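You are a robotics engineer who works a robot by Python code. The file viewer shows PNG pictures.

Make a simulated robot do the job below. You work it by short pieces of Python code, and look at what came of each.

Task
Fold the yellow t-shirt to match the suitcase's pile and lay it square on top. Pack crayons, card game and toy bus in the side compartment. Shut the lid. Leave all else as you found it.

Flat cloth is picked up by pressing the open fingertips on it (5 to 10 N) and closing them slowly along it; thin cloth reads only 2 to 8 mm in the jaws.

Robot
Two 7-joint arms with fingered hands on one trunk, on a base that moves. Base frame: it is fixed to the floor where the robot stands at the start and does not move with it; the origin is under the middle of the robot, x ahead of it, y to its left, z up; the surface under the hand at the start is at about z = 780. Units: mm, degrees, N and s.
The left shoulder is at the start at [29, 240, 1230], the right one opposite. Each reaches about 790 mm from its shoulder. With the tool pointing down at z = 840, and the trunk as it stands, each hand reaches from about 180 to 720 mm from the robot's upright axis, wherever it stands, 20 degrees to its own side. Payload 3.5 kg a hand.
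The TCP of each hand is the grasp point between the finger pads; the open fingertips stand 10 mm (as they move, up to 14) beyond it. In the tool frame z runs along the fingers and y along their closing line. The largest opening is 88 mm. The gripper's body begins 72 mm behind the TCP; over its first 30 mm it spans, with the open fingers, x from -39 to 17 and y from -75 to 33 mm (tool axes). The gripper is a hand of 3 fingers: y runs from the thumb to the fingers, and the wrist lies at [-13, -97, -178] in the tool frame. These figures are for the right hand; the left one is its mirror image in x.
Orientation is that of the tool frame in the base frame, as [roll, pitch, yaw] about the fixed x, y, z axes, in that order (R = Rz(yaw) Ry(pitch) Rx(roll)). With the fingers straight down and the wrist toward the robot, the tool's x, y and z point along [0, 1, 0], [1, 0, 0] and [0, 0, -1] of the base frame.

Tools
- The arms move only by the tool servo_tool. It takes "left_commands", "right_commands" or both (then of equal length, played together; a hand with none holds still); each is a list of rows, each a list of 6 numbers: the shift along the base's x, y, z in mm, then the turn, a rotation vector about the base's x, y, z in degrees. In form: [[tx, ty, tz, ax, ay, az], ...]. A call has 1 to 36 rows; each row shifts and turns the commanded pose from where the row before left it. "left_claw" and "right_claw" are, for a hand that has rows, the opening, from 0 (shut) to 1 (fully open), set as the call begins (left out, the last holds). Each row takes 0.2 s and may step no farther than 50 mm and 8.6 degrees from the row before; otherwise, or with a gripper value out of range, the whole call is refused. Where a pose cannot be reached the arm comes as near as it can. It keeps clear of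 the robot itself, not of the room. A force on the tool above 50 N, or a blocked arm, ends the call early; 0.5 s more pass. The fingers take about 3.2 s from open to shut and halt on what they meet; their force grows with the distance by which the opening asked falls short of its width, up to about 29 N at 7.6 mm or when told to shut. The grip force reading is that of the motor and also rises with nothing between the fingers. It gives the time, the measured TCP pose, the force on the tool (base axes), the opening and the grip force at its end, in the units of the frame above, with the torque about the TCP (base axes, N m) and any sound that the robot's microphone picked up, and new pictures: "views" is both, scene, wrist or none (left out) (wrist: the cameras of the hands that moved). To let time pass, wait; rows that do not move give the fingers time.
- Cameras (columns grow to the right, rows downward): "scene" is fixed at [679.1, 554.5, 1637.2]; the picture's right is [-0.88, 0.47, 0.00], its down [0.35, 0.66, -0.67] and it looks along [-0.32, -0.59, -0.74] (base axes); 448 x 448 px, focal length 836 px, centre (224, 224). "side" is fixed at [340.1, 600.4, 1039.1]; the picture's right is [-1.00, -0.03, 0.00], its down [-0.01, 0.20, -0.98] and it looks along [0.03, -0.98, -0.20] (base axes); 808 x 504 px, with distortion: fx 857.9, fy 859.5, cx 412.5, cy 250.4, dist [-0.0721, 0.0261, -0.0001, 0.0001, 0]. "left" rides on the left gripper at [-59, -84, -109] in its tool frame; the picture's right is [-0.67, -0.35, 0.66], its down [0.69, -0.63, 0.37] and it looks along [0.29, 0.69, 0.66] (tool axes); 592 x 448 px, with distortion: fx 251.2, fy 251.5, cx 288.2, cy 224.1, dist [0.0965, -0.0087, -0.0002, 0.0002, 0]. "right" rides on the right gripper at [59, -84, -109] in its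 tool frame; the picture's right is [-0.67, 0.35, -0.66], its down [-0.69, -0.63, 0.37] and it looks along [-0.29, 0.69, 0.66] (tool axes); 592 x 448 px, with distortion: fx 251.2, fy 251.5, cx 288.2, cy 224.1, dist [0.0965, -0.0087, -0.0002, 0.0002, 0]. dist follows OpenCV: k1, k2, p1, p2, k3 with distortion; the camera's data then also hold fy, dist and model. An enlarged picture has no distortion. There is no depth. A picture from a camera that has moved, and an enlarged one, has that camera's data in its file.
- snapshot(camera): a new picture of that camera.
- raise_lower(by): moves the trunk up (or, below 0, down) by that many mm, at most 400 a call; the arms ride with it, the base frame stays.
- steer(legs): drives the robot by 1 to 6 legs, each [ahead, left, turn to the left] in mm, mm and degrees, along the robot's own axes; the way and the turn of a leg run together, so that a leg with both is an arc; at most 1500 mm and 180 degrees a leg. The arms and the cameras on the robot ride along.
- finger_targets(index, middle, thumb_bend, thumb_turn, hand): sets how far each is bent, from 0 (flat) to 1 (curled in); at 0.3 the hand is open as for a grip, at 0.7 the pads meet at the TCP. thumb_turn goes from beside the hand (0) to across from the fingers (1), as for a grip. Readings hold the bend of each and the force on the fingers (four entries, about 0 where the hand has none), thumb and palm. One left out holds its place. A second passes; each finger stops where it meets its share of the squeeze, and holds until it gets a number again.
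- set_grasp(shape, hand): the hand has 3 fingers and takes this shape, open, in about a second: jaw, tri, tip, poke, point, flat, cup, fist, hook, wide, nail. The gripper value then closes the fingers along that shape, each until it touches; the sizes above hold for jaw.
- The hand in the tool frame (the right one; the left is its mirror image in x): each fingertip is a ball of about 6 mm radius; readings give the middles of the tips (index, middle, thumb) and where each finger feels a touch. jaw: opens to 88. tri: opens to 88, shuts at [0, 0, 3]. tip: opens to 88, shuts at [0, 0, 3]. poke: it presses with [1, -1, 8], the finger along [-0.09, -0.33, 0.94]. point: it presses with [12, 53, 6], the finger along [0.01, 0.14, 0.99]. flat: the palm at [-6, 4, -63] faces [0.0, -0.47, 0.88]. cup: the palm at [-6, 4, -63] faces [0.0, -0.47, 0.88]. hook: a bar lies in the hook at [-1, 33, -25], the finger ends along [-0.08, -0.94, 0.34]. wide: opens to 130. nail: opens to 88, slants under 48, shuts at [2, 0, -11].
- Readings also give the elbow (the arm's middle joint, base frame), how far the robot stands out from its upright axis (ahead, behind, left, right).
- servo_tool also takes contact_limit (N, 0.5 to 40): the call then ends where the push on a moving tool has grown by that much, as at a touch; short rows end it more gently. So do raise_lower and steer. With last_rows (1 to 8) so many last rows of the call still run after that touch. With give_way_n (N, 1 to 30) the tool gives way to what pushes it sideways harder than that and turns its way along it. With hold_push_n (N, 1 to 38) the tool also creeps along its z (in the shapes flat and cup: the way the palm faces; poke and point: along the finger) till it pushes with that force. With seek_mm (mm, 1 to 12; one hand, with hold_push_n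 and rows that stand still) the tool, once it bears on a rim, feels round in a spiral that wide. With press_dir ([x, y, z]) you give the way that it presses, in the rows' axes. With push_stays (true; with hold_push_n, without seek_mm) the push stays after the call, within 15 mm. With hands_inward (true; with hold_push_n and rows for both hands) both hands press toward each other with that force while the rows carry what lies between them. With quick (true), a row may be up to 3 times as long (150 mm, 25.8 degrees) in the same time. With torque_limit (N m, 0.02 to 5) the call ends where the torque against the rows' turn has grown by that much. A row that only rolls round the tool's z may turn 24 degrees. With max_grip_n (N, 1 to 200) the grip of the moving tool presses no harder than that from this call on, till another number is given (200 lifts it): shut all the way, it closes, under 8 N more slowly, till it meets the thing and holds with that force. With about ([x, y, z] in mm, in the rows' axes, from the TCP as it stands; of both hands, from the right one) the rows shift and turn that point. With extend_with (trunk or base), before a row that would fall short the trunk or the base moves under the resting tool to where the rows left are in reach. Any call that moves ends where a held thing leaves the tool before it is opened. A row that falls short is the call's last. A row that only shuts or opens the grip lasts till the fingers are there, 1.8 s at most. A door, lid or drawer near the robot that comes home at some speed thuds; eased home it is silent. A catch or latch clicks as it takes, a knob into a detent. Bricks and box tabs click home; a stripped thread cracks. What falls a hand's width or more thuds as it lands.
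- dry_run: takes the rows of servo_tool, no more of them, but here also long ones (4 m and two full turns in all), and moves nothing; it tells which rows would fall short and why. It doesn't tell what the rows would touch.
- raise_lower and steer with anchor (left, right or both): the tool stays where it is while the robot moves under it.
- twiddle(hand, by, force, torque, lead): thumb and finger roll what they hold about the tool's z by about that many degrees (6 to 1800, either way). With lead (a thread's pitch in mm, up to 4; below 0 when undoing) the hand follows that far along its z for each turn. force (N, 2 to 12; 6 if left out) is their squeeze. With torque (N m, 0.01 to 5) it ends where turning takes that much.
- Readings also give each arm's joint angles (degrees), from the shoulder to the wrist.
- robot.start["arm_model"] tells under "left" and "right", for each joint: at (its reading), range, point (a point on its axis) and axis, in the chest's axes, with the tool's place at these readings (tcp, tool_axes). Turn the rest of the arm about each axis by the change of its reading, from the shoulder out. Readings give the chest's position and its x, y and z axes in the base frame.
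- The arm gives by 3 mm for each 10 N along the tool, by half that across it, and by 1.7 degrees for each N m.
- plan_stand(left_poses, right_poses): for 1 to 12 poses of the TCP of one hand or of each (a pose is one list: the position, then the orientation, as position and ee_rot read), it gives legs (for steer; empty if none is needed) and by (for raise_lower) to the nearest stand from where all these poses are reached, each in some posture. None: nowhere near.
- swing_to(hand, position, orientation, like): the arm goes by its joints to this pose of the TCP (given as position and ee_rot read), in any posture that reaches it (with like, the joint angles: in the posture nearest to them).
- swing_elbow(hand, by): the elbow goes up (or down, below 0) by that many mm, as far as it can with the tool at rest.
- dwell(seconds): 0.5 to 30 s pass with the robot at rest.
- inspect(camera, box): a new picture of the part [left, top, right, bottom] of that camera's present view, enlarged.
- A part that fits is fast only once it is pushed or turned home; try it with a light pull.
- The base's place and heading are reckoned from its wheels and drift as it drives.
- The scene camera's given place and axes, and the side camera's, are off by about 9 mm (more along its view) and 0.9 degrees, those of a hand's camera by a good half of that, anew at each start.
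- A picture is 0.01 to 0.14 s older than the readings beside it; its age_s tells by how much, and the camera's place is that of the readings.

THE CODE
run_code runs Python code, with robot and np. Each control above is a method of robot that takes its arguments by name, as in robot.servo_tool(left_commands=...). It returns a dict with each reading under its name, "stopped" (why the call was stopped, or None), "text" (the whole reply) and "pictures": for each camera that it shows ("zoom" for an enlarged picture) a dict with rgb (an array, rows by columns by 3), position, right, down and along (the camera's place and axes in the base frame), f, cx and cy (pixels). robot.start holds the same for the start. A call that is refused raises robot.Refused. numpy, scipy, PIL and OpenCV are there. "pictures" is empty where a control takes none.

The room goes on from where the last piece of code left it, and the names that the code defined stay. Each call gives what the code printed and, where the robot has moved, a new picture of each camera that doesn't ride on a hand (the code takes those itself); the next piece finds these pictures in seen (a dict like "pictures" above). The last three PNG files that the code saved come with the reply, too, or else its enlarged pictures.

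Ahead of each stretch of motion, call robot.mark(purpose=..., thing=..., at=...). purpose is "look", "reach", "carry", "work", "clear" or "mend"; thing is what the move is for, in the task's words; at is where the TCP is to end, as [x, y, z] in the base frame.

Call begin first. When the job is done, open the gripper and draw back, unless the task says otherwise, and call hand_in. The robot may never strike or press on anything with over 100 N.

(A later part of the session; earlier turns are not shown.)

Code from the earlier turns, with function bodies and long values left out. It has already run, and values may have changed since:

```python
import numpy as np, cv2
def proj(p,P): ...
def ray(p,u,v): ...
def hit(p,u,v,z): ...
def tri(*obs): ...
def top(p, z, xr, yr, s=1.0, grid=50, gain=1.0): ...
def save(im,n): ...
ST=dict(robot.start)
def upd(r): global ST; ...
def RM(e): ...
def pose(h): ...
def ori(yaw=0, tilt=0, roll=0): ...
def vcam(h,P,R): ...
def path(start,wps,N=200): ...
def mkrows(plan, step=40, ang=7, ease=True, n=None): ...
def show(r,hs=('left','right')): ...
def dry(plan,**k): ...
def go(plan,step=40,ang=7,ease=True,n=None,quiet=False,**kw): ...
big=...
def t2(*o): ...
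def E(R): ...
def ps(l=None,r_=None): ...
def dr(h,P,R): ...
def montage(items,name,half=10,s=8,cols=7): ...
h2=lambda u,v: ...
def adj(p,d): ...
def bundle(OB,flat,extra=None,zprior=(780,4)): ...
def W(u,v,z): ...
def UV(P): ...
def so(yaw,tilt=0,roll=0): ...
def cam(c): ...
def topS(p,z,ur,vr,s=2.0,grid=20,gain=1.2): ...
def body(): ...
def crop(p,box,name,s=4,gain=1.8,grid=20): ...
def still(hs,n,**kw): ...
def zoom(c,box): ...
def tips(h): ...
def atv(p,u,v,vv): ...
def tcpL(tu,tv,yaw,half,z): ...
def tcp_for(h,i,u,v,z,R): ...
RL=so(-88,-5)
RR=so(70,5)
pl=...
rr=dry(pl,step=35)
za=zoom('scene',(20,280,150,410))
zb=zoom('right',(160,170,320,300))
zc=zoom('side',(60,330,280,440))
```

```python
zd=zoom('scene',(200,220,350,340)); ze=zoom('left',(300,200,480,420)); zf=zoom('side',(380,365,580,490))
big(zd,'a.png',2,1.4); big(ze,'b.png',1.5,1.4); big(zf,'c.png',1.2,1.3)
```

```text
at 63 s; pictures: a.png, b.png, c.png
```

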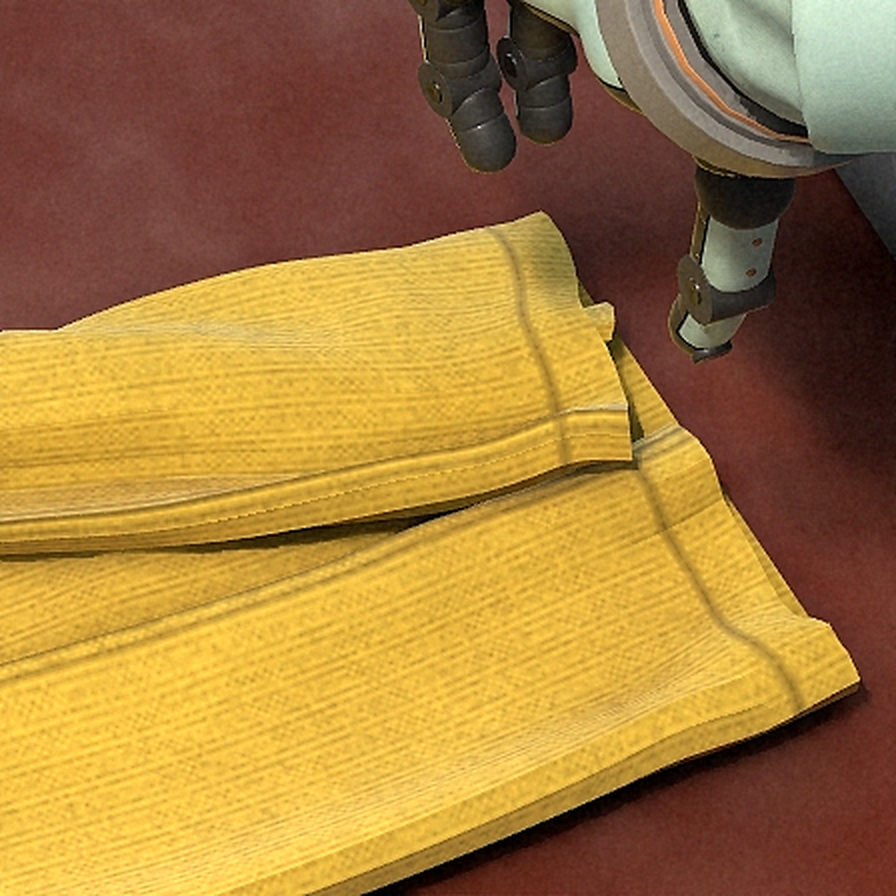

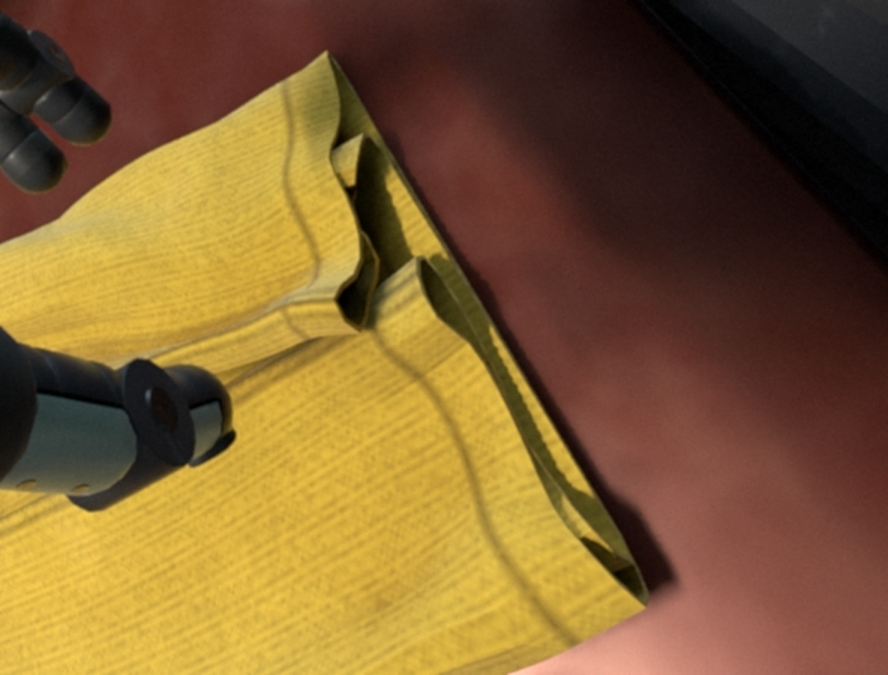

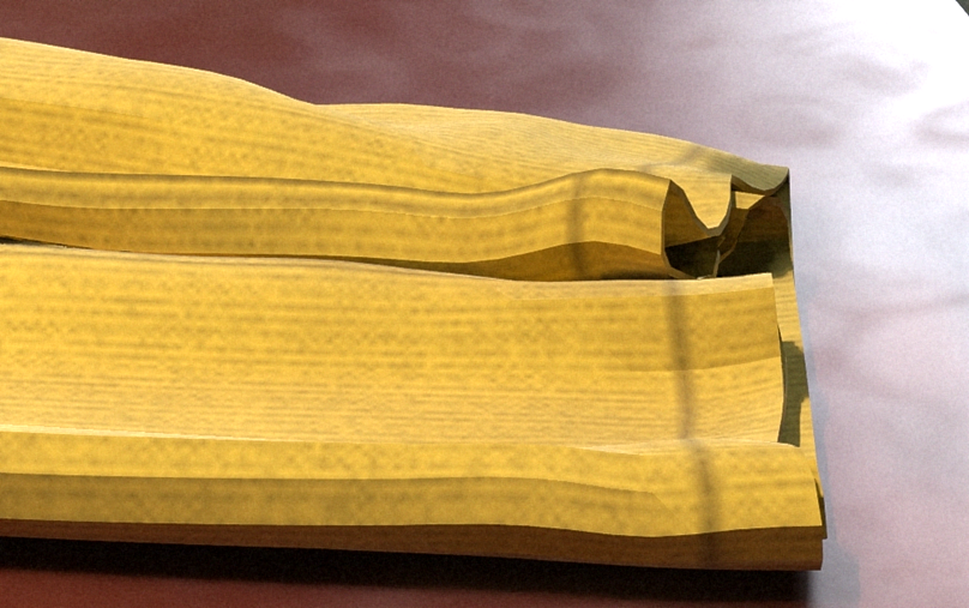

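```python
def tt(nm,*o):
    X,res=tri(*[(p,u/s,v/s) for p,s,u,v in o]); print(nm,UV(X),X[2],res); return X
tt('cuff low corner top',(za,2,570,158),(zb,1.5,255,187),(zc,1.2,675,185))
tt('cuff low bend',(za,2,677,235),(zb,1.5,125,115),(zc,1.2,733,280))
tt('cuff up corner',(za,2,205,395),(zb,1.5,590,210),(zc,1.2,230,186))
tt('cuff up bend top',(za,2,255,482),(zb,1.5,612,118),(zc,1.2,212,222))
tt('left armpit',(za,2,748,388),(zb,1.5,113,28),(zc,1.2,752,388))
tt('cuff mid',(za,2,370,365),(zb,1.5,440,262),(zc,1.2,410,313))
tt('seam hidden',(za,2,515,195),(zb,1.5,205,315))
tt('hem R fold top',(zd,2,542,212),(ze,1.5,328,52),(zf,1.2,789,168))
tt('flap edge top',(zd,2,627,408),(ze,1.5,338,298),(zf,1.2,670,180))
tt('flap edge low',(zd,2,633,460),(ze,1.5,362,330),(zf,1.2,665,250))
tt('left flap edge',(zd,2,682,427),(ze,1.5,420,258),(zf,1.2,772,274))
tt('left fold',(zd,2,860,683),(ze,1.5,648,603),(zf,1.2,822,527))
```

```text
cuff low corner top [268.4 -37.5] 821.6 [3.6, 6.4, 3.2]
cuff low bend [252.2 -24.6] 807.0 [1.6, 3.6, 2.2]
cuff up corner [339.  -10.3] 824.7 [2.0, 1.1, 1.7]
cuff up bend top [335.8  10.2] 826.6 [2.5, 4.6, 2.5]
left armpit [245.9  -0.5] 794.1 [2.8, 6.0, 7.5]
cuff mid [313.5 -22.2] 800.8 [5.4, 6.8, 3.4]
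seam hidden [276.6 -49.8] 800.7 [2.6, 2.6]
hem R fold top [ -4.1 -66.7] 787.8 [0.8, 1.5, 1.1]
flap edge top [14.3 11.4] 814.8 [0.8, 1.8, 1.0]
flap edge low [15.2 17.6] 806.0 [1.0, 1.4, 1.0]
left flap edge [-1.8  7. ] 798.3 [1.4, 2.1, 1.9]
left fold [-8.1 79.6] 793.1 [1.4, 2.1, 1.1]
at 63 s; pictures: none, as the robot has not moved
```

```python
RR=so(68,8); RL=so(-88,0)
pl1={'left':[(W(27,8,845),so(-85)),(W(27,8,808),RL)],
     'right':[(tcp_for('right',2,304,-62,840,RR),RR),(tcp_for('right',2,305,-55,799.5,RR),RR)]}
rr=dry(pl1,step=22)
if 'every row' in rr['text']:
    robot.mark(purpose='mend',thing="yellow t-shirt, unroll the right cuff and widen the hem end",at=pl1['right'][-1][0].round().tolist())
    r=go(pl1,step=22,left_claw=0.42); print(tips('left'),tips('right'))
    big(cam('left'),'a.png',1.5); big(cam('right'),'b.png',1.5)
```

```text
every row is in reach
left fingertips at the last pose, as now bent (base frame): [[284.0, -14.0, 805.0], [298.0, -15.0, 805.0], [293.0, 46.0, 805.0]]
right fingertips at the last pose, as now bent (base frame): [[595.0, -4.0, 811.0], [608.0, -10.0, 811.0], [560.0, -79.0, 800.0]]
t 64.6 stopped: None
  left [291.2, 15.6, 807.9] [-179.9, -0.2, -4.3] F [0.7, 0.0, 2.8] gap 37.8 grip 0.0
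  right [579.4, -42.5, 809.0] [172.5, -0.1, 151.5] F [0.3, 0.4, 0.9] gap 71.0 grip 0.0
   ["left joints allow a turn about the tool's z of: [250.0, -110.0]", "right joints allow a turn about the tool's z of: [0.0, -50.0]"]
[[23.4, -15.9, 804.9], [37.2, -15.2, 804.7], [26.1, 33.7, 806.2]] [[331.0, 23.4, 811.3], [344.2, 18.4, 811.8], [304.4, -55.1, 800.2]]
at 65 s; pictures: scene, side, a.png, b.png
```

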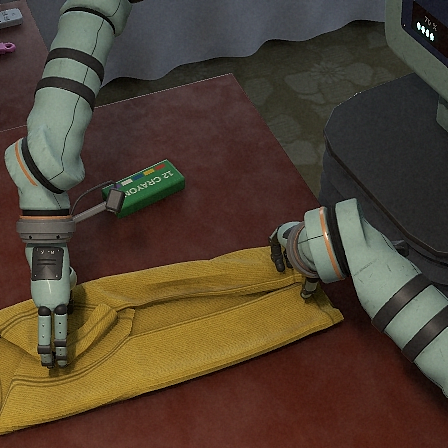

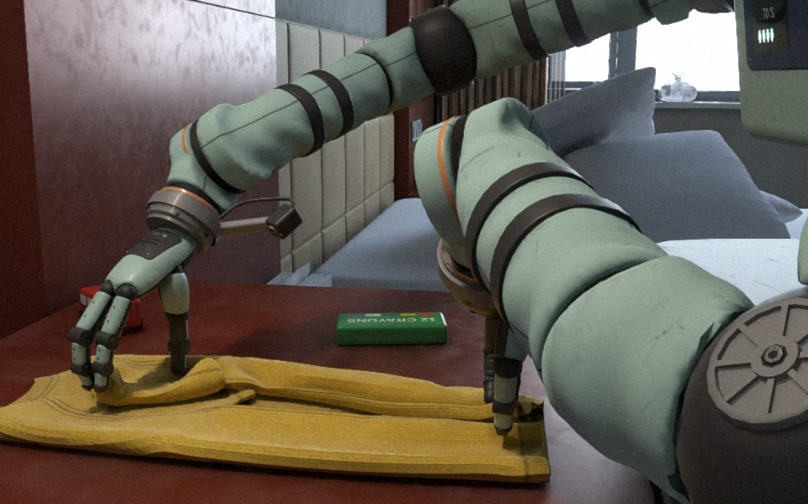

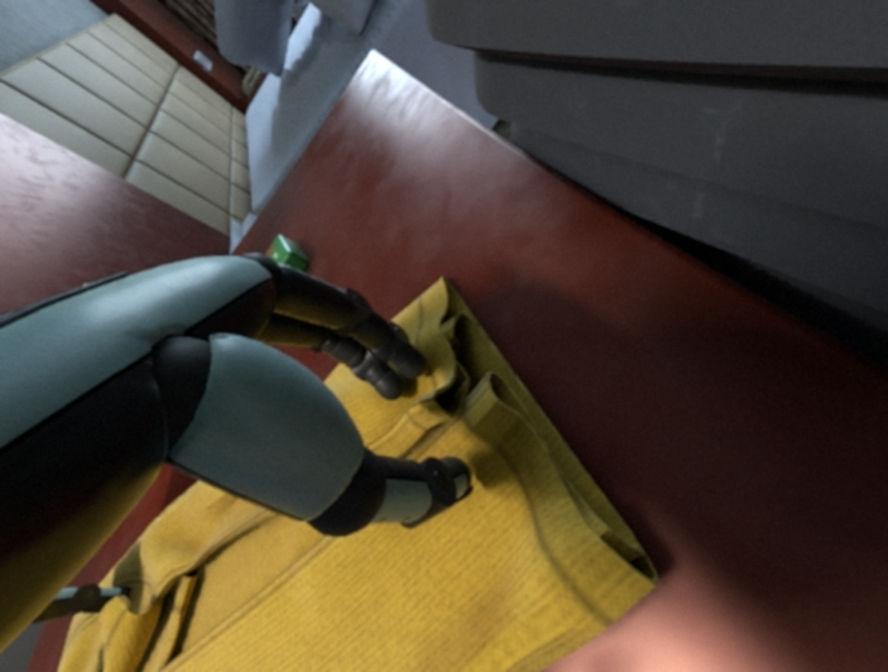

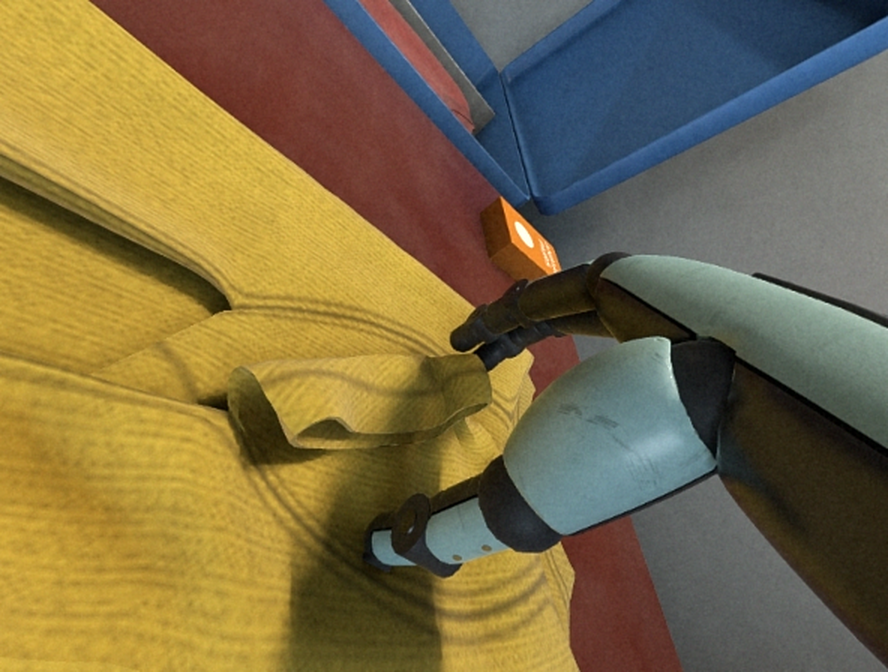

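```python
PL,_=pose('left')
pl={'left':[(PL,None),(PL,None)],
    'right':[(tcp_for('right',2,298,-34,797,RR),RR),(tcp_for('right',2,286,-2,797.5,RR),RR)]}
r=go(pl,step=8,left_claw=0); print(tips('left'),tips('right'))
big(cam('left'),'a.png',1.5); big(cam('right'),'b.png',1.5)
```

```text
t 66.8 stopped: None
  left [290.9, 15.8, 808.0] [-179.9, -0.2, -4.3] F [0.7, 0.0, 2.8] gap 0.0 grip 9.8
  right [567.3, 12.0, 806.6] [172.0, -0.1, 151.5] F [0.1, -0.7, -1.5] gap 71.0 grip 0.1
   ["left joints allow a turn about the tool's z of: [250.0, -110.0]", "right joints allow a turn about the tool's z of: [0.0, 0.0]"]
[[21.4, 3.6, 803.8], [35.6, 7.1, 803.2], [26.8, 15.8, 803.8]] [[312.9, 76.2, 809.3], [326.1, 71.1, 809.8], [286.3, -2.2, 797.5]]
at 68 s; pictures: scene, side, a.png, b.png
```

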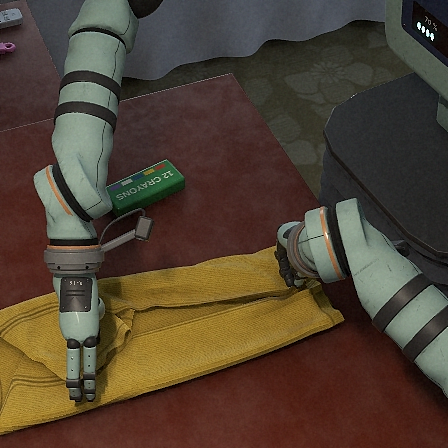

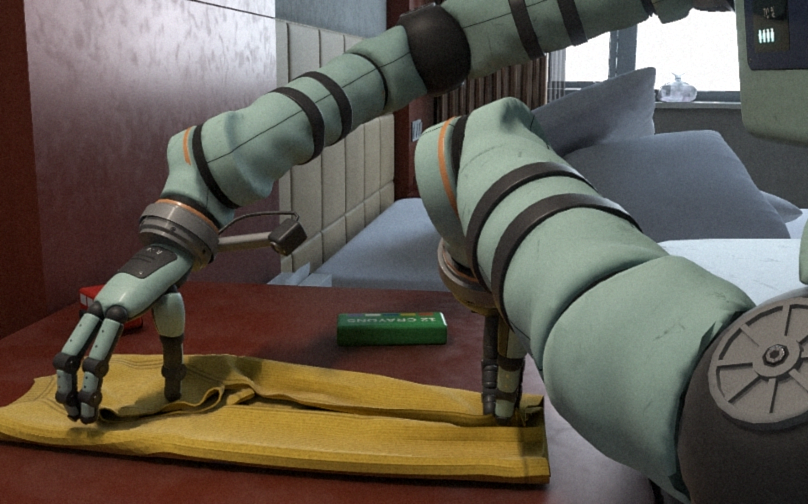

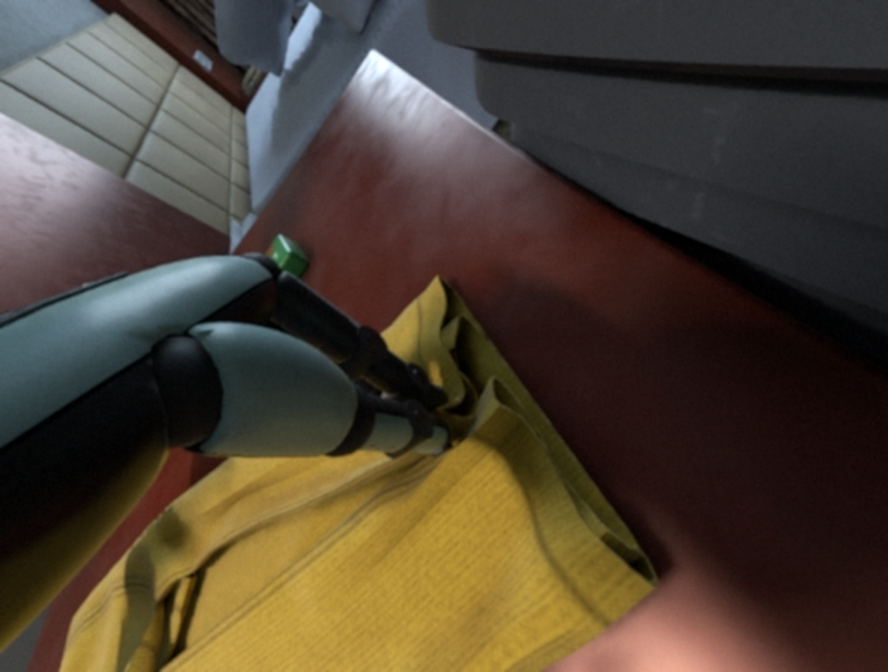

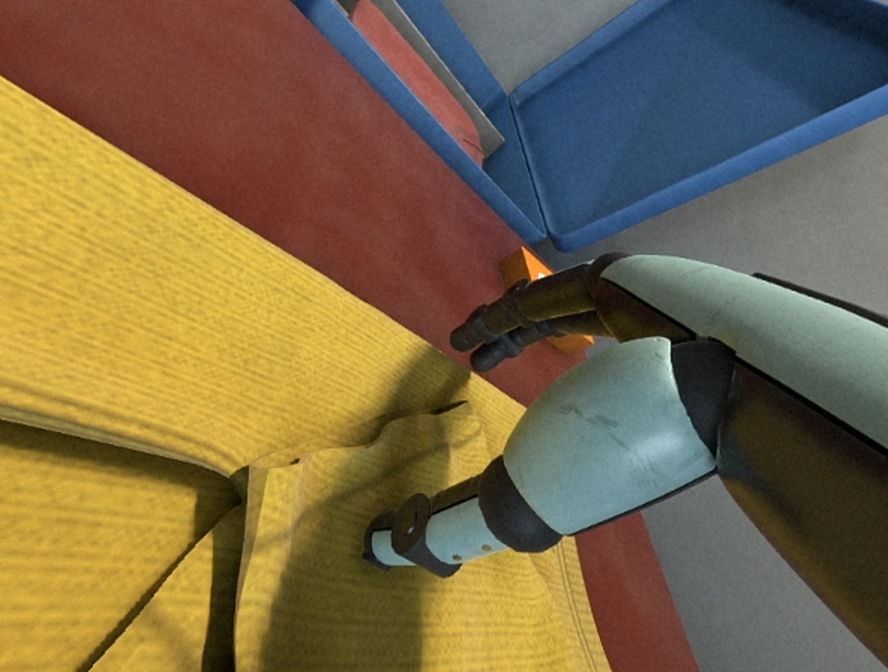

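```python
pl={'left':[(W(26,4,820),RL),(W(24,-18,824),RL)],
    'right':[(W(298,30,835),so(68,6)),(W(300,-20,885),so(66,2))]}
r=go(pl,step=16); print(tips('left'),tips('right'))
l7=cam('left'); sc4=cam('scene')
big(l7,'a.png',1.5); save(topS(sc4,795,(-40,480),(-170,150),1.6,50),'c.png')
```

```text
t 69.8 stopped: None
  left [285.4, -11.1, 824.1] [-179.9, -0.2, -4.3] F [1.4, 0.4, 1.2] gap 0.0 grip 29.2
  right [558.8, -43.0, 884.8] [177.9, 0.1, 149.3] F [0.3, 2.1, -1.1] gap 71.0 grip 0.2
   ["left joints allow a turn about the tool's z of: [250.0, -110.0]", "right joints allow a turn about the tool's z of: [0.0, -80.0]"]
[[18.3, -21.9, 820.2], [33.8, -16.9, 821.0], [24.4, -13.8, 821.0]] [[312.2, 20.2, 883.2], [325.2, 14.7, 883.7], [282.3, -57.8, 880.0]]
at 70 s; pictures: scene, side, a.png, c.png
```

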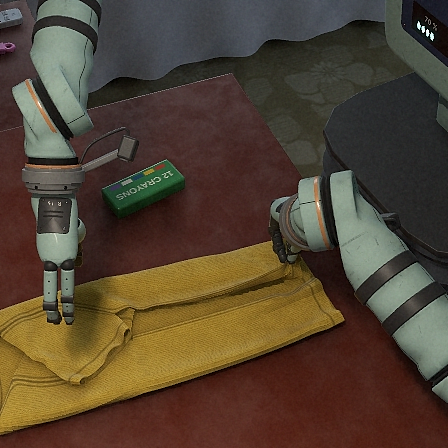

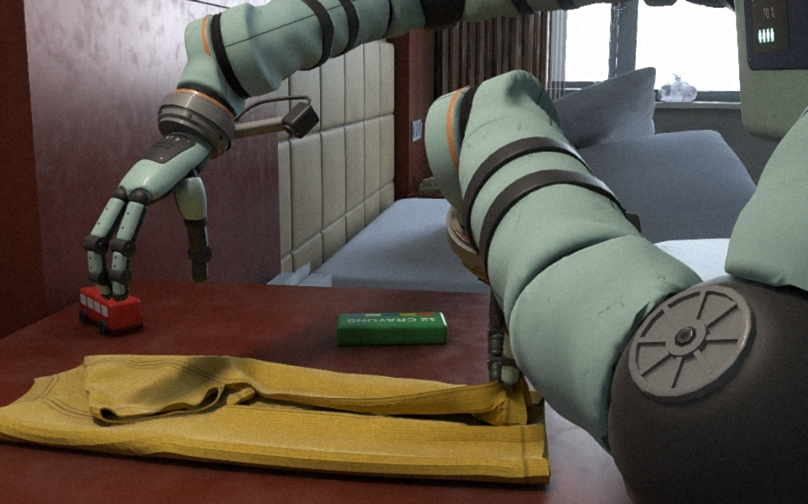

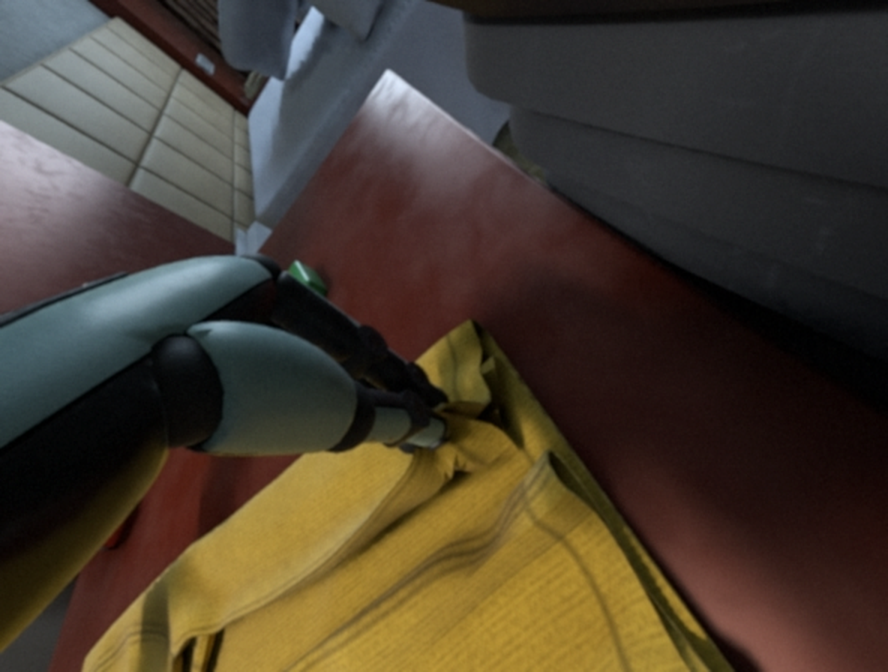

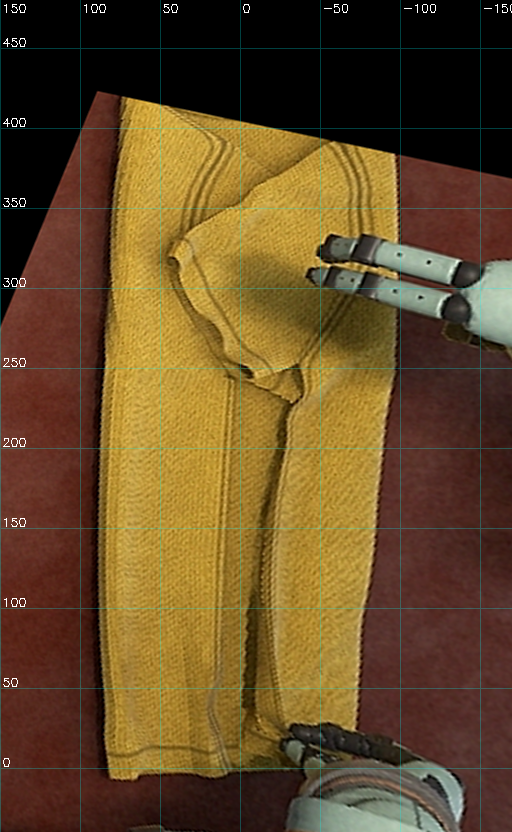

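```python
pl={'left':[(W(23,-38,818),RL),(W(22,-50,806),RL)]}
r=go(pl,step=12); print(tips('left'))
l7=cam('left'); sc4=cam('scene')
big(l7,'a.png',1.5); save(topS(sc4,792,(-40,480),(-170,150),1.6,50),'c.png')
```

```text
t 71.0 stopped: None
  left [279.3, -42.4, 805.9] [179.7, 0.1, -4.7] F [0.3, 1.2, 1.5] gap 0.0 grip 28.8
   ["left joints allow a turn about the tool's z of: [250.0, -100.0]"]
[[15.7, -53.7, 802.0], [31.3, -48.8, 802.8], [21.9, -45.6, 802.8]]
at 71 s; pictures: scene, side, a.png, c.png
```

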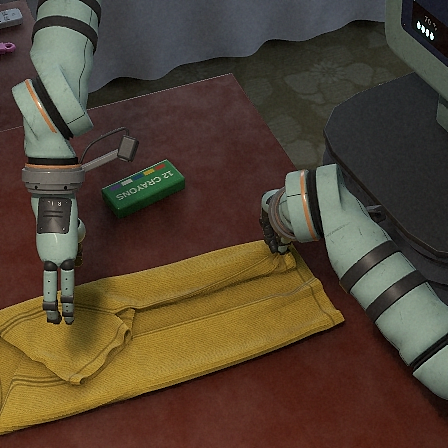

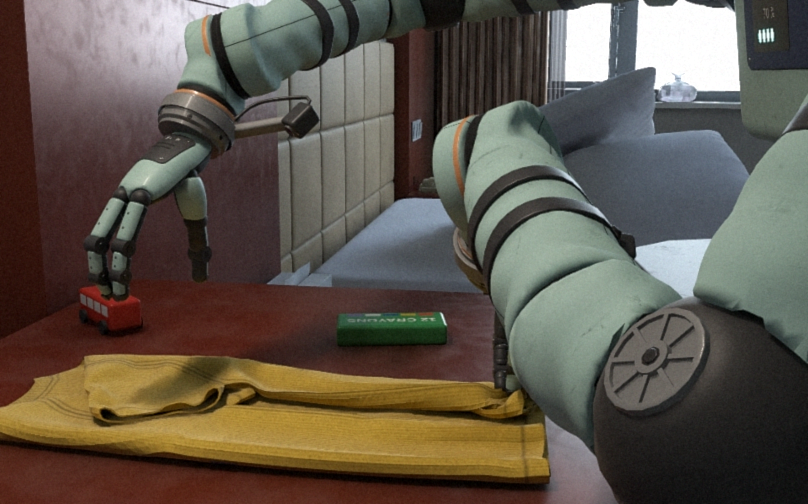

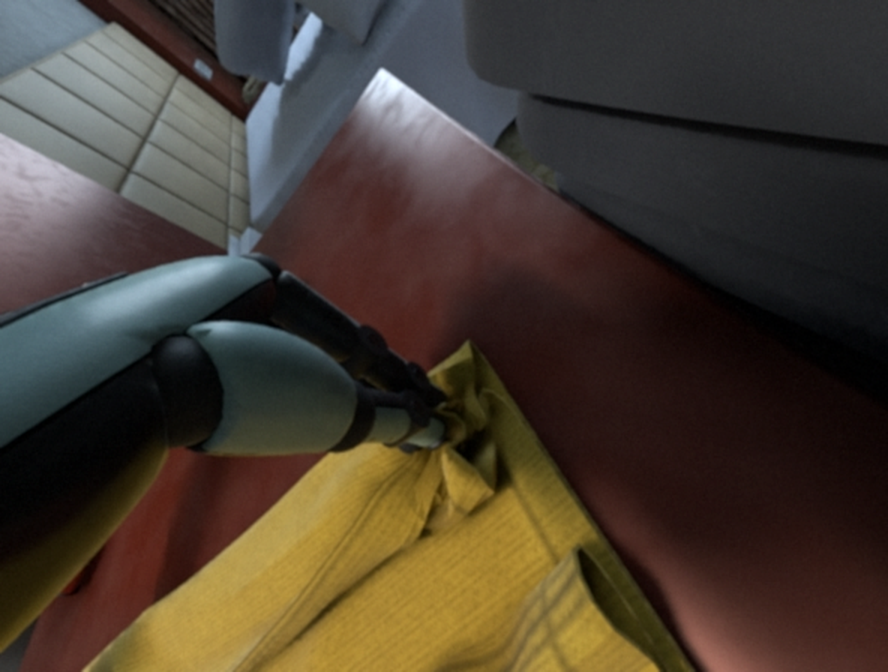

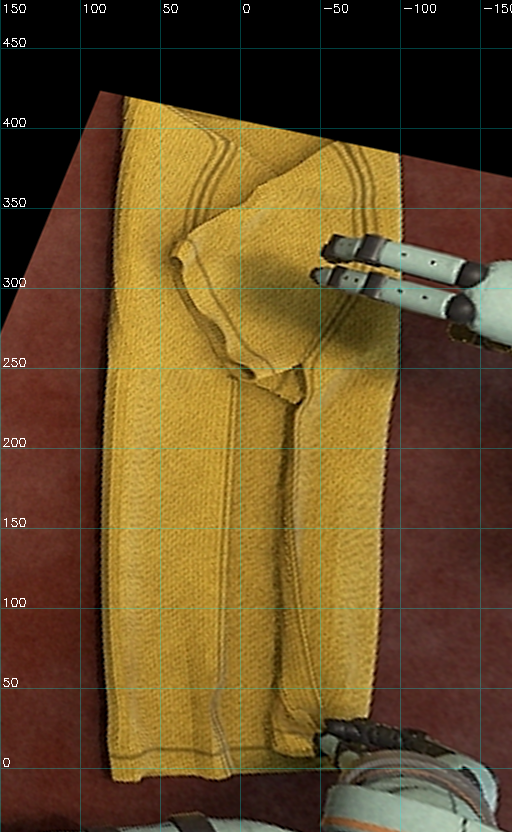

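```python
def drs(h,poses):
    p0,r0=pose(h); rows=[]
    for P,R in poses:
        rows.append([float(x) for x in list(np.array(P)-p0)+list(np.degrees((R*r0.inv()).as_rotvec()))]); p0,r0=np.array(P),R
    return robot.dry_run(**{h+'_commands':rows})['text'].split('\n')[0][:230]
for yaw,tilt,roll in [(-30,0,0),(-20,0,0),(-30,5,0),(-45,0,-15),(-45,0,15)]:
    print('L',yaw,tilt,roll,drs('left',[(W(100,20,900),so(-60)),(W(405,58,795),so(yaw,tilt,roll))]))
for yaw in (30,20):
    print('R',yaw,drs('right',[(W(398,-78,795),so(yaw))]))
for yaw,tilt in [(-30,0),(-30,15),(-30,30),(-45,15)]:
    print('L end',yaw,tilt,drs('left',[(W(100,58,900),so(yaw)),(W(50,58,825),so(yaw,tilt))]))
    print('R end',yaw,tilt,drs('right',[(W(100,-150,900),so(-yaw)),(W(55,-125,825),so(-yaw,tilt))]))
save(topS(cam('right'),790,(300,480),(-120,120),3,20),'a.png')
```

```text
L -30 0 0 every row is in reach
L -20 0 0 every row is in reach
L -30 5 0 every row is in reach
L -45 0 -15 left hand would fall short: row 2 (row 2: the arm is stretched; short by 39.0 mm and 3.0 degrees; the last pose is in reach with the trunk moved by -150.0 mm; with extend_with the robot looks for a place from which the rows are in
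L -45 0 15 every row is in reach
R 30 every row is in reach
R 20 every row is in reach
L end -30 0 every row is in reach
R end -30 0 right hand would fall short: row 1, 2 (row 1: joint 4 at its end (1 is at the shoulder); short by 24.0 mm and 4.0 degrees; another posture of the arm reaches the last pose; with extend_with the robot looks for a place from which t
L end -30 15 every row is in reach
R end -30 15 right hand would fall short: row 1, 2 (row 1: joint 4 at its end (1 is at the shoulder); short by 24.0 mm and 4.0 degrees; another posture of the arm reaches the last pose; with extend_with the robot looks for a place from which t
L end -30 30 every row is in reach
R end -30 30 right hand would fall short: row 1, 2 (row 1: joint 4 at its end (1 is at the shoulder); short by 24.0 mm and 4.0 degrees; another posture of the arm reaches the last pose; with extend_with the robot looks for a place from which t
L end -45 15 every row is in reach
R end -45 15 right hand would fall short: row 2 (row 2: joint 4 at its end (1 is at the shoulder); short by 80.0 mm and 14.0 degrees; another posture of the arm reaches the last pose; with extend_with the robot looks for a place from which the
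at 71 s; pictures: scene, side, a.png
```

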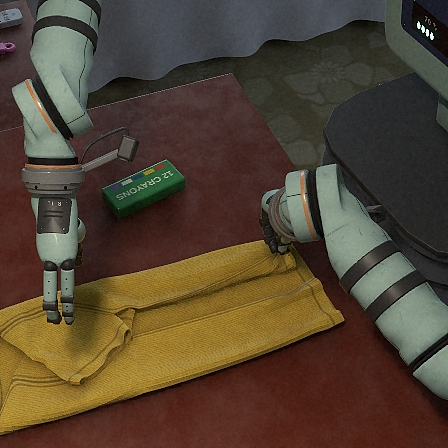

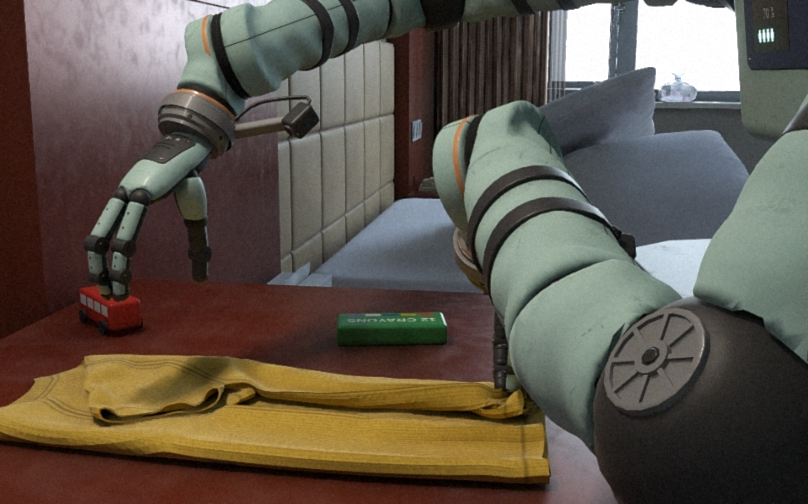

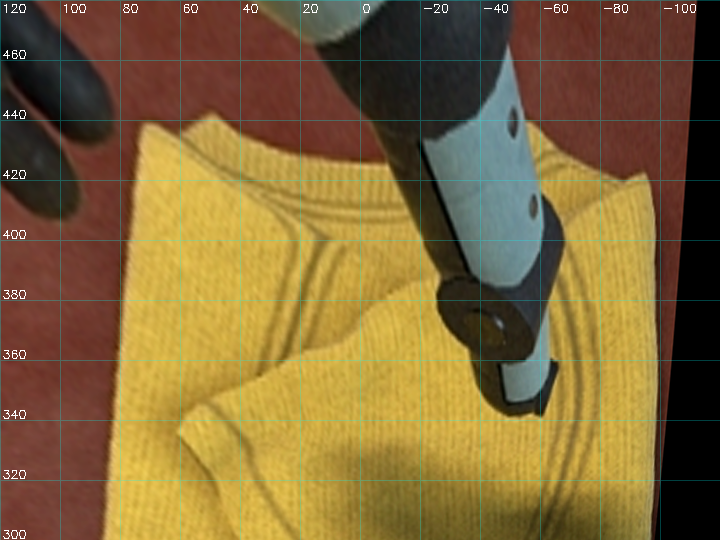

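```python
robot.mark(purpose='clear',thing="yellow t-shirt",at=W(25,-45,850).round().tolist())
r=still(['left'],4,left_claw=0.25)
pl={'left':[(W(26,-44,850),so(-84)),(W(130,60,895),so(-62)),(W(300,75,880),so(-40)),(W(400,60,845),so(-30))],
    'right':[(W(315,-50,888),so(60)),(W(350,-85,885),so(48)),(W(385,-85,868),so(36)),(W(392,-80,845),so(30))]}
rr=dry(pl)
if 'every row' in rr['text']:
    robot.mark(purpose='reach',thing="yellow t-shirt, both shoulders",at=W(405,58,795).round().tolist())
    r=go(pl,left_claw=0.42,right_claw=0.42); body()
    l8=cam('left'); r8=cam('right'); sc5=cam('scene')
    big(l8,'a.png',1.5); big(r8,'b.png',1.5)
    save(np.hstack([topS(l8,790,(300,480),(-120,120),2.3,20),topS(r8,790,(300,480),(-120,120),2.3,20)]),'c.png')
```

```text
t 72.9 stopped: None
  left [279.4, -42.2, 806.2] [179.7, 0.1, -4.8] F [0.3, 1.1, 1.5] gap 18.1 grip 0.0
   ["left joints allow a turn about the tool's z of: [250.0, -100.0]"]
every row is in reach
left fingertips at the last pose, as now bent (base frame): [[677.0, 12.0, 842.0], [686.0, 23.0, 841.0], [654.0, 35.0, 842.0]]
right fingertips at the last pose, as now bent (base frame): [[679.0, -92.0, 842.0], [686.0, -105.0, 842.0], [605.0, -130.0, 842.0]]
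t 77.4 stopped: None
  left [667.6, 25.1, 845.5] [-179.8, -0.2, 53.8] F [-0.2, -1.6, 0.0] gap 35.6 grip 0.1
  right [644.3, -113.7, 845.3] [179.9, 0.1, 113.7] F [-0.5, -0.5, 0.0] gap 35.6 grip 0.0
   ["left joints allow a turn about the tool's z of: [20.0, -70.0]", "right joints allow a turn about the tool's z of: [90.0, 0.0]"]
chest [12.9, -0.4, 1160.5] [[0.992, 0.0, -0.13], [0.0, 1.0, 0.0], [0.13, -0.0, 0.992]] elb [343.0, 233.0, 1041.0] [352.0, -336.0, 1134.0] travel [-236.0, 218.0] out [720.0, 230.0, 310.0, 410.0] base [4.1, -0.2, -0.2]
 q [69.4, 15.1, -40.4, 46.6, 67.8, -63.3, 14.2] [83.9, 41.1, -90.7, 70.6, 78.8, -40.8, 49.0]
at 77 s; pictures: scene, side, a.png, b.png, c.png
```

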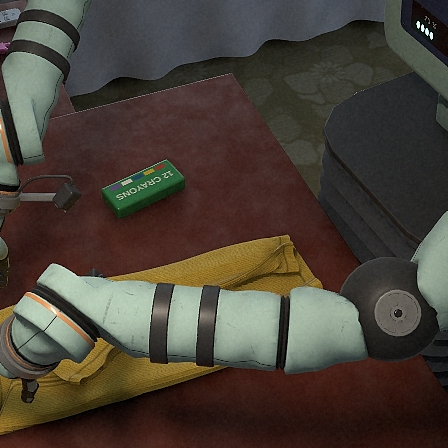

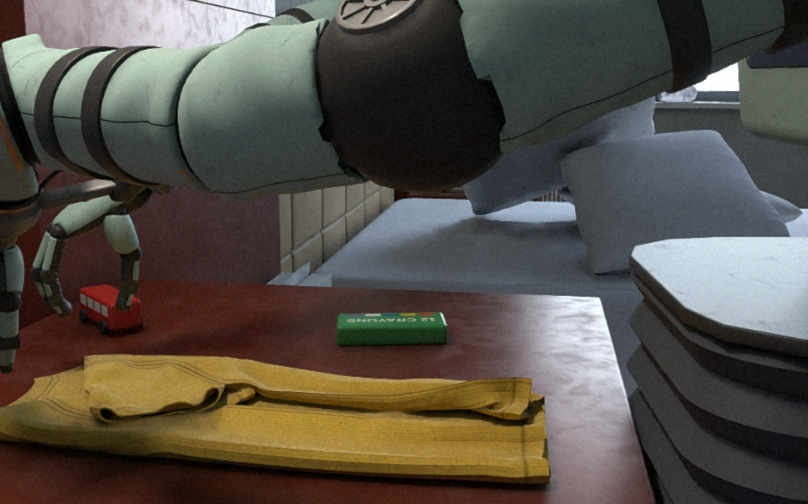

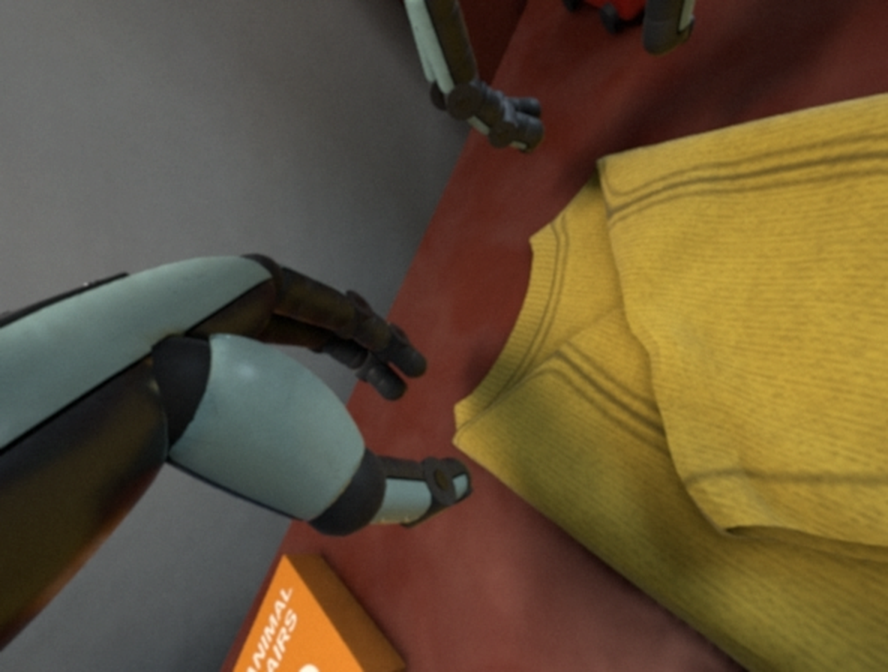

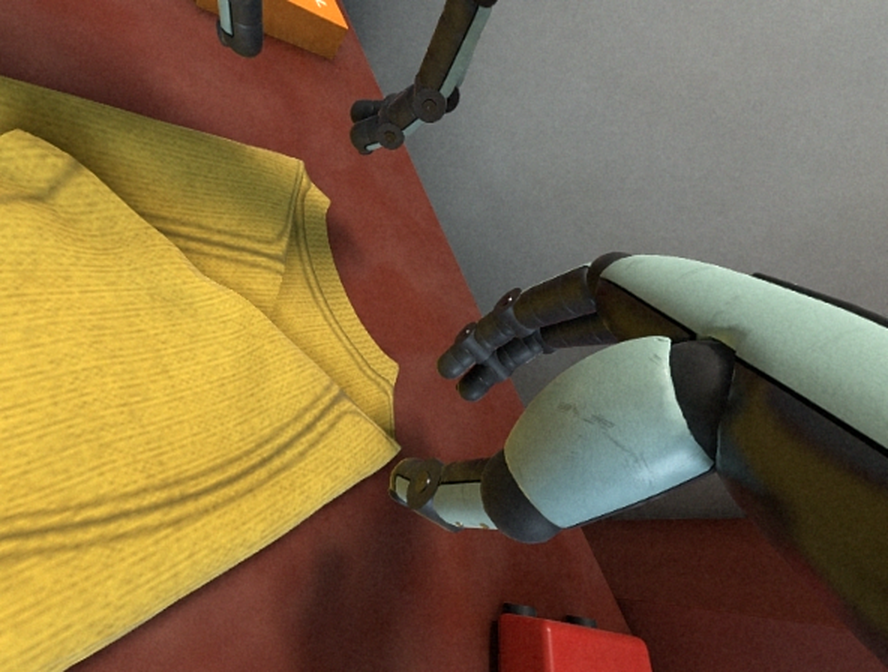

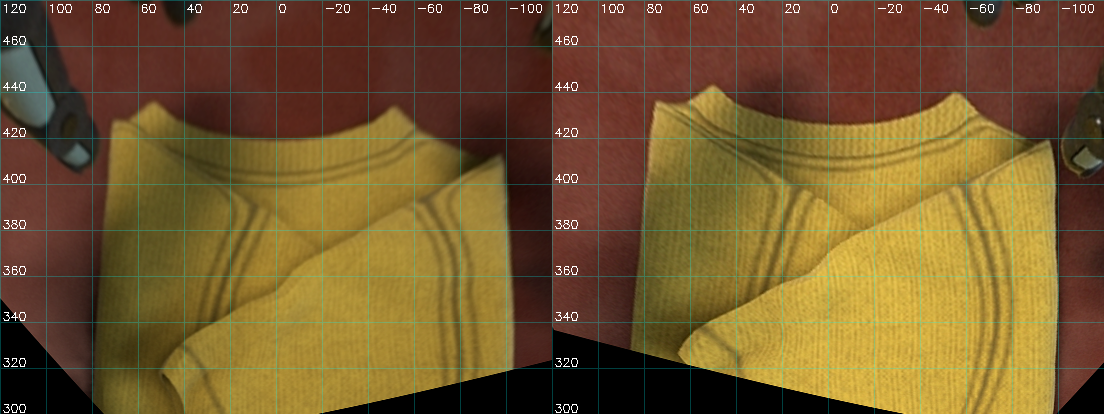

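```python
tt('SL',(l8,1.5,454,441),(r8,1.5,303,161))
tt('A',(l8,1.5,455,405),(r8,1.5,330,204))
tt('B',(l8,1.5,530,240),(r8,1.5,398,365))
tt('SR',(l8,1.5,598,160),(r8,1.5,400,448))
tt('seamR',(l8,1.5,609,215),(r8,1.5,338,392))
tt('cross',(l8,1.5,623,310),(r8,1.5,272,318))
tt('card',(l8,1.5,406,668),(r8,1.5,333,57))
```

```text
SL [428.3  69.6] 793.5 [3.9, 3.9]
A [447.1  53.4] 780.4 [2.8, 2.8]
B [442.1 -55.1] 783.3 [3.0, 3.0]
SR [412.3 -94.8] 794.2 [2.8, 2.8]
seamR [390.  -58.5] 798.8 [2.0, 2.0]
cross [373.8 -16.6] 792.8 [5.5, 5.5]
card [389.2  93. ] 854.6 [36.6, 36.6]
at 77 s; pictures: none, as the robot has not moved
```

```python
pl={'left':[(W(401,55,815),so(-30)),(W(401,55,797),so(-30))],'right':[(W(394,-78,815),so(30)),(W(394,-78,797),so(30))]}
rr=dry(pl,step=18)
if 'every row' in rr['text']:
    r=go(pl,step=18)
    r=still(['left','right'],8,hold_push_n=7)
    if min(r['left_ft_force'][2],r['right_ft_force'][2])<4.5: r=still(['left','right'],5,hold_push_n=7)
    robot.mark(purpose='work',thing="yellow t-shirt, fold in half",at=W(62,55,822).round().tolist())
    r=still(['left','right'],9,hold_push_n=7,left_claw=0,right_claw=0)
    print(tips('left'),tips('right'))
    l9=cam('left'); r9=cam('right'); sc6=cam('scene')
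    big(l9,'a.png',1.5); big(r9,'b.png',1.5)
    save(topS(sc6,790,(-40,480),(-170,150),1.6,50),'c.png')
```

```text
every row is in reach
left fingertips at the last pose, as now bent (base frame): [[685.0, 1.0, 793.0], [692.0, 13.0, 793.0], [647.0, 35.0, 794.0]]
right fingertips at the last pose, as now bent (base frame): [[665.0, -97.0, 794.0], [672.0, -109.0, 793.0], [622.0, -121.0, 794.0]]
t 78.8 stopped: None
  left [668.1, 19.7, 796.3] [-179.8, -0.2, 53.8] F [1.6, 0.3, 1.7] gap 35.6 grip 0.0
  right [645.4, -111.8, 797.2] [179.9, 0.1, 113.7] F [-0.5, -0.3, 0.6] gap 35.6 grip 0.1
   ["left joints allow a turn about the tool's z of: [0.0, -60.0]", "right joints allow a turn about the tool's z of: [80.0, 0.0]"]
t 81.0 stopped: None
  left [666.9, 19.5, 792.7] [-179.9, 0.2, 53.7] F [0.8, -0.4, 7.3] gap 35.9 grip 0.1
  right [645.8, -111.5, 791.4] [179.8, 0.0, 113.6] F [-1.5, -2.3, 6.5] gap 36.2 grip 0.2
   ["left joints allow a turn about the tool's z of: [0.0, -50.0]", "right joints allow a turn about the tool's z of: [80.0, 0.0]"]
t 84.7 stopped: None
  left [666.9, 19.1, 793.0] [179.9, 0.2, 53.7] F [1.3, -2.6, 7.2] gap 0.0 grip 29.3
  right [645.2, -110.1, 791.0] [179.9, 0.0, 113.7] F [-1.8, -0.3, 7.8] gap 0.0 grip 28.8
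   ["left joints allow a turn about the tool's z of: [0.0, -50.0]", "right joints allow a turn about the tool's z of: [80.0, 0.0]"]
[[398.9, 49.4, 790.0], [406.3, 61.9, 788.7], [394.0, 59.2, 789.6]] [[390.4, -72.4, 788.9], [396.7, -86.1, 787.5], [385.8, -82.4, 788.2]]
at 85 s; pictures: scene, side, a.png, b.png, c.png
```

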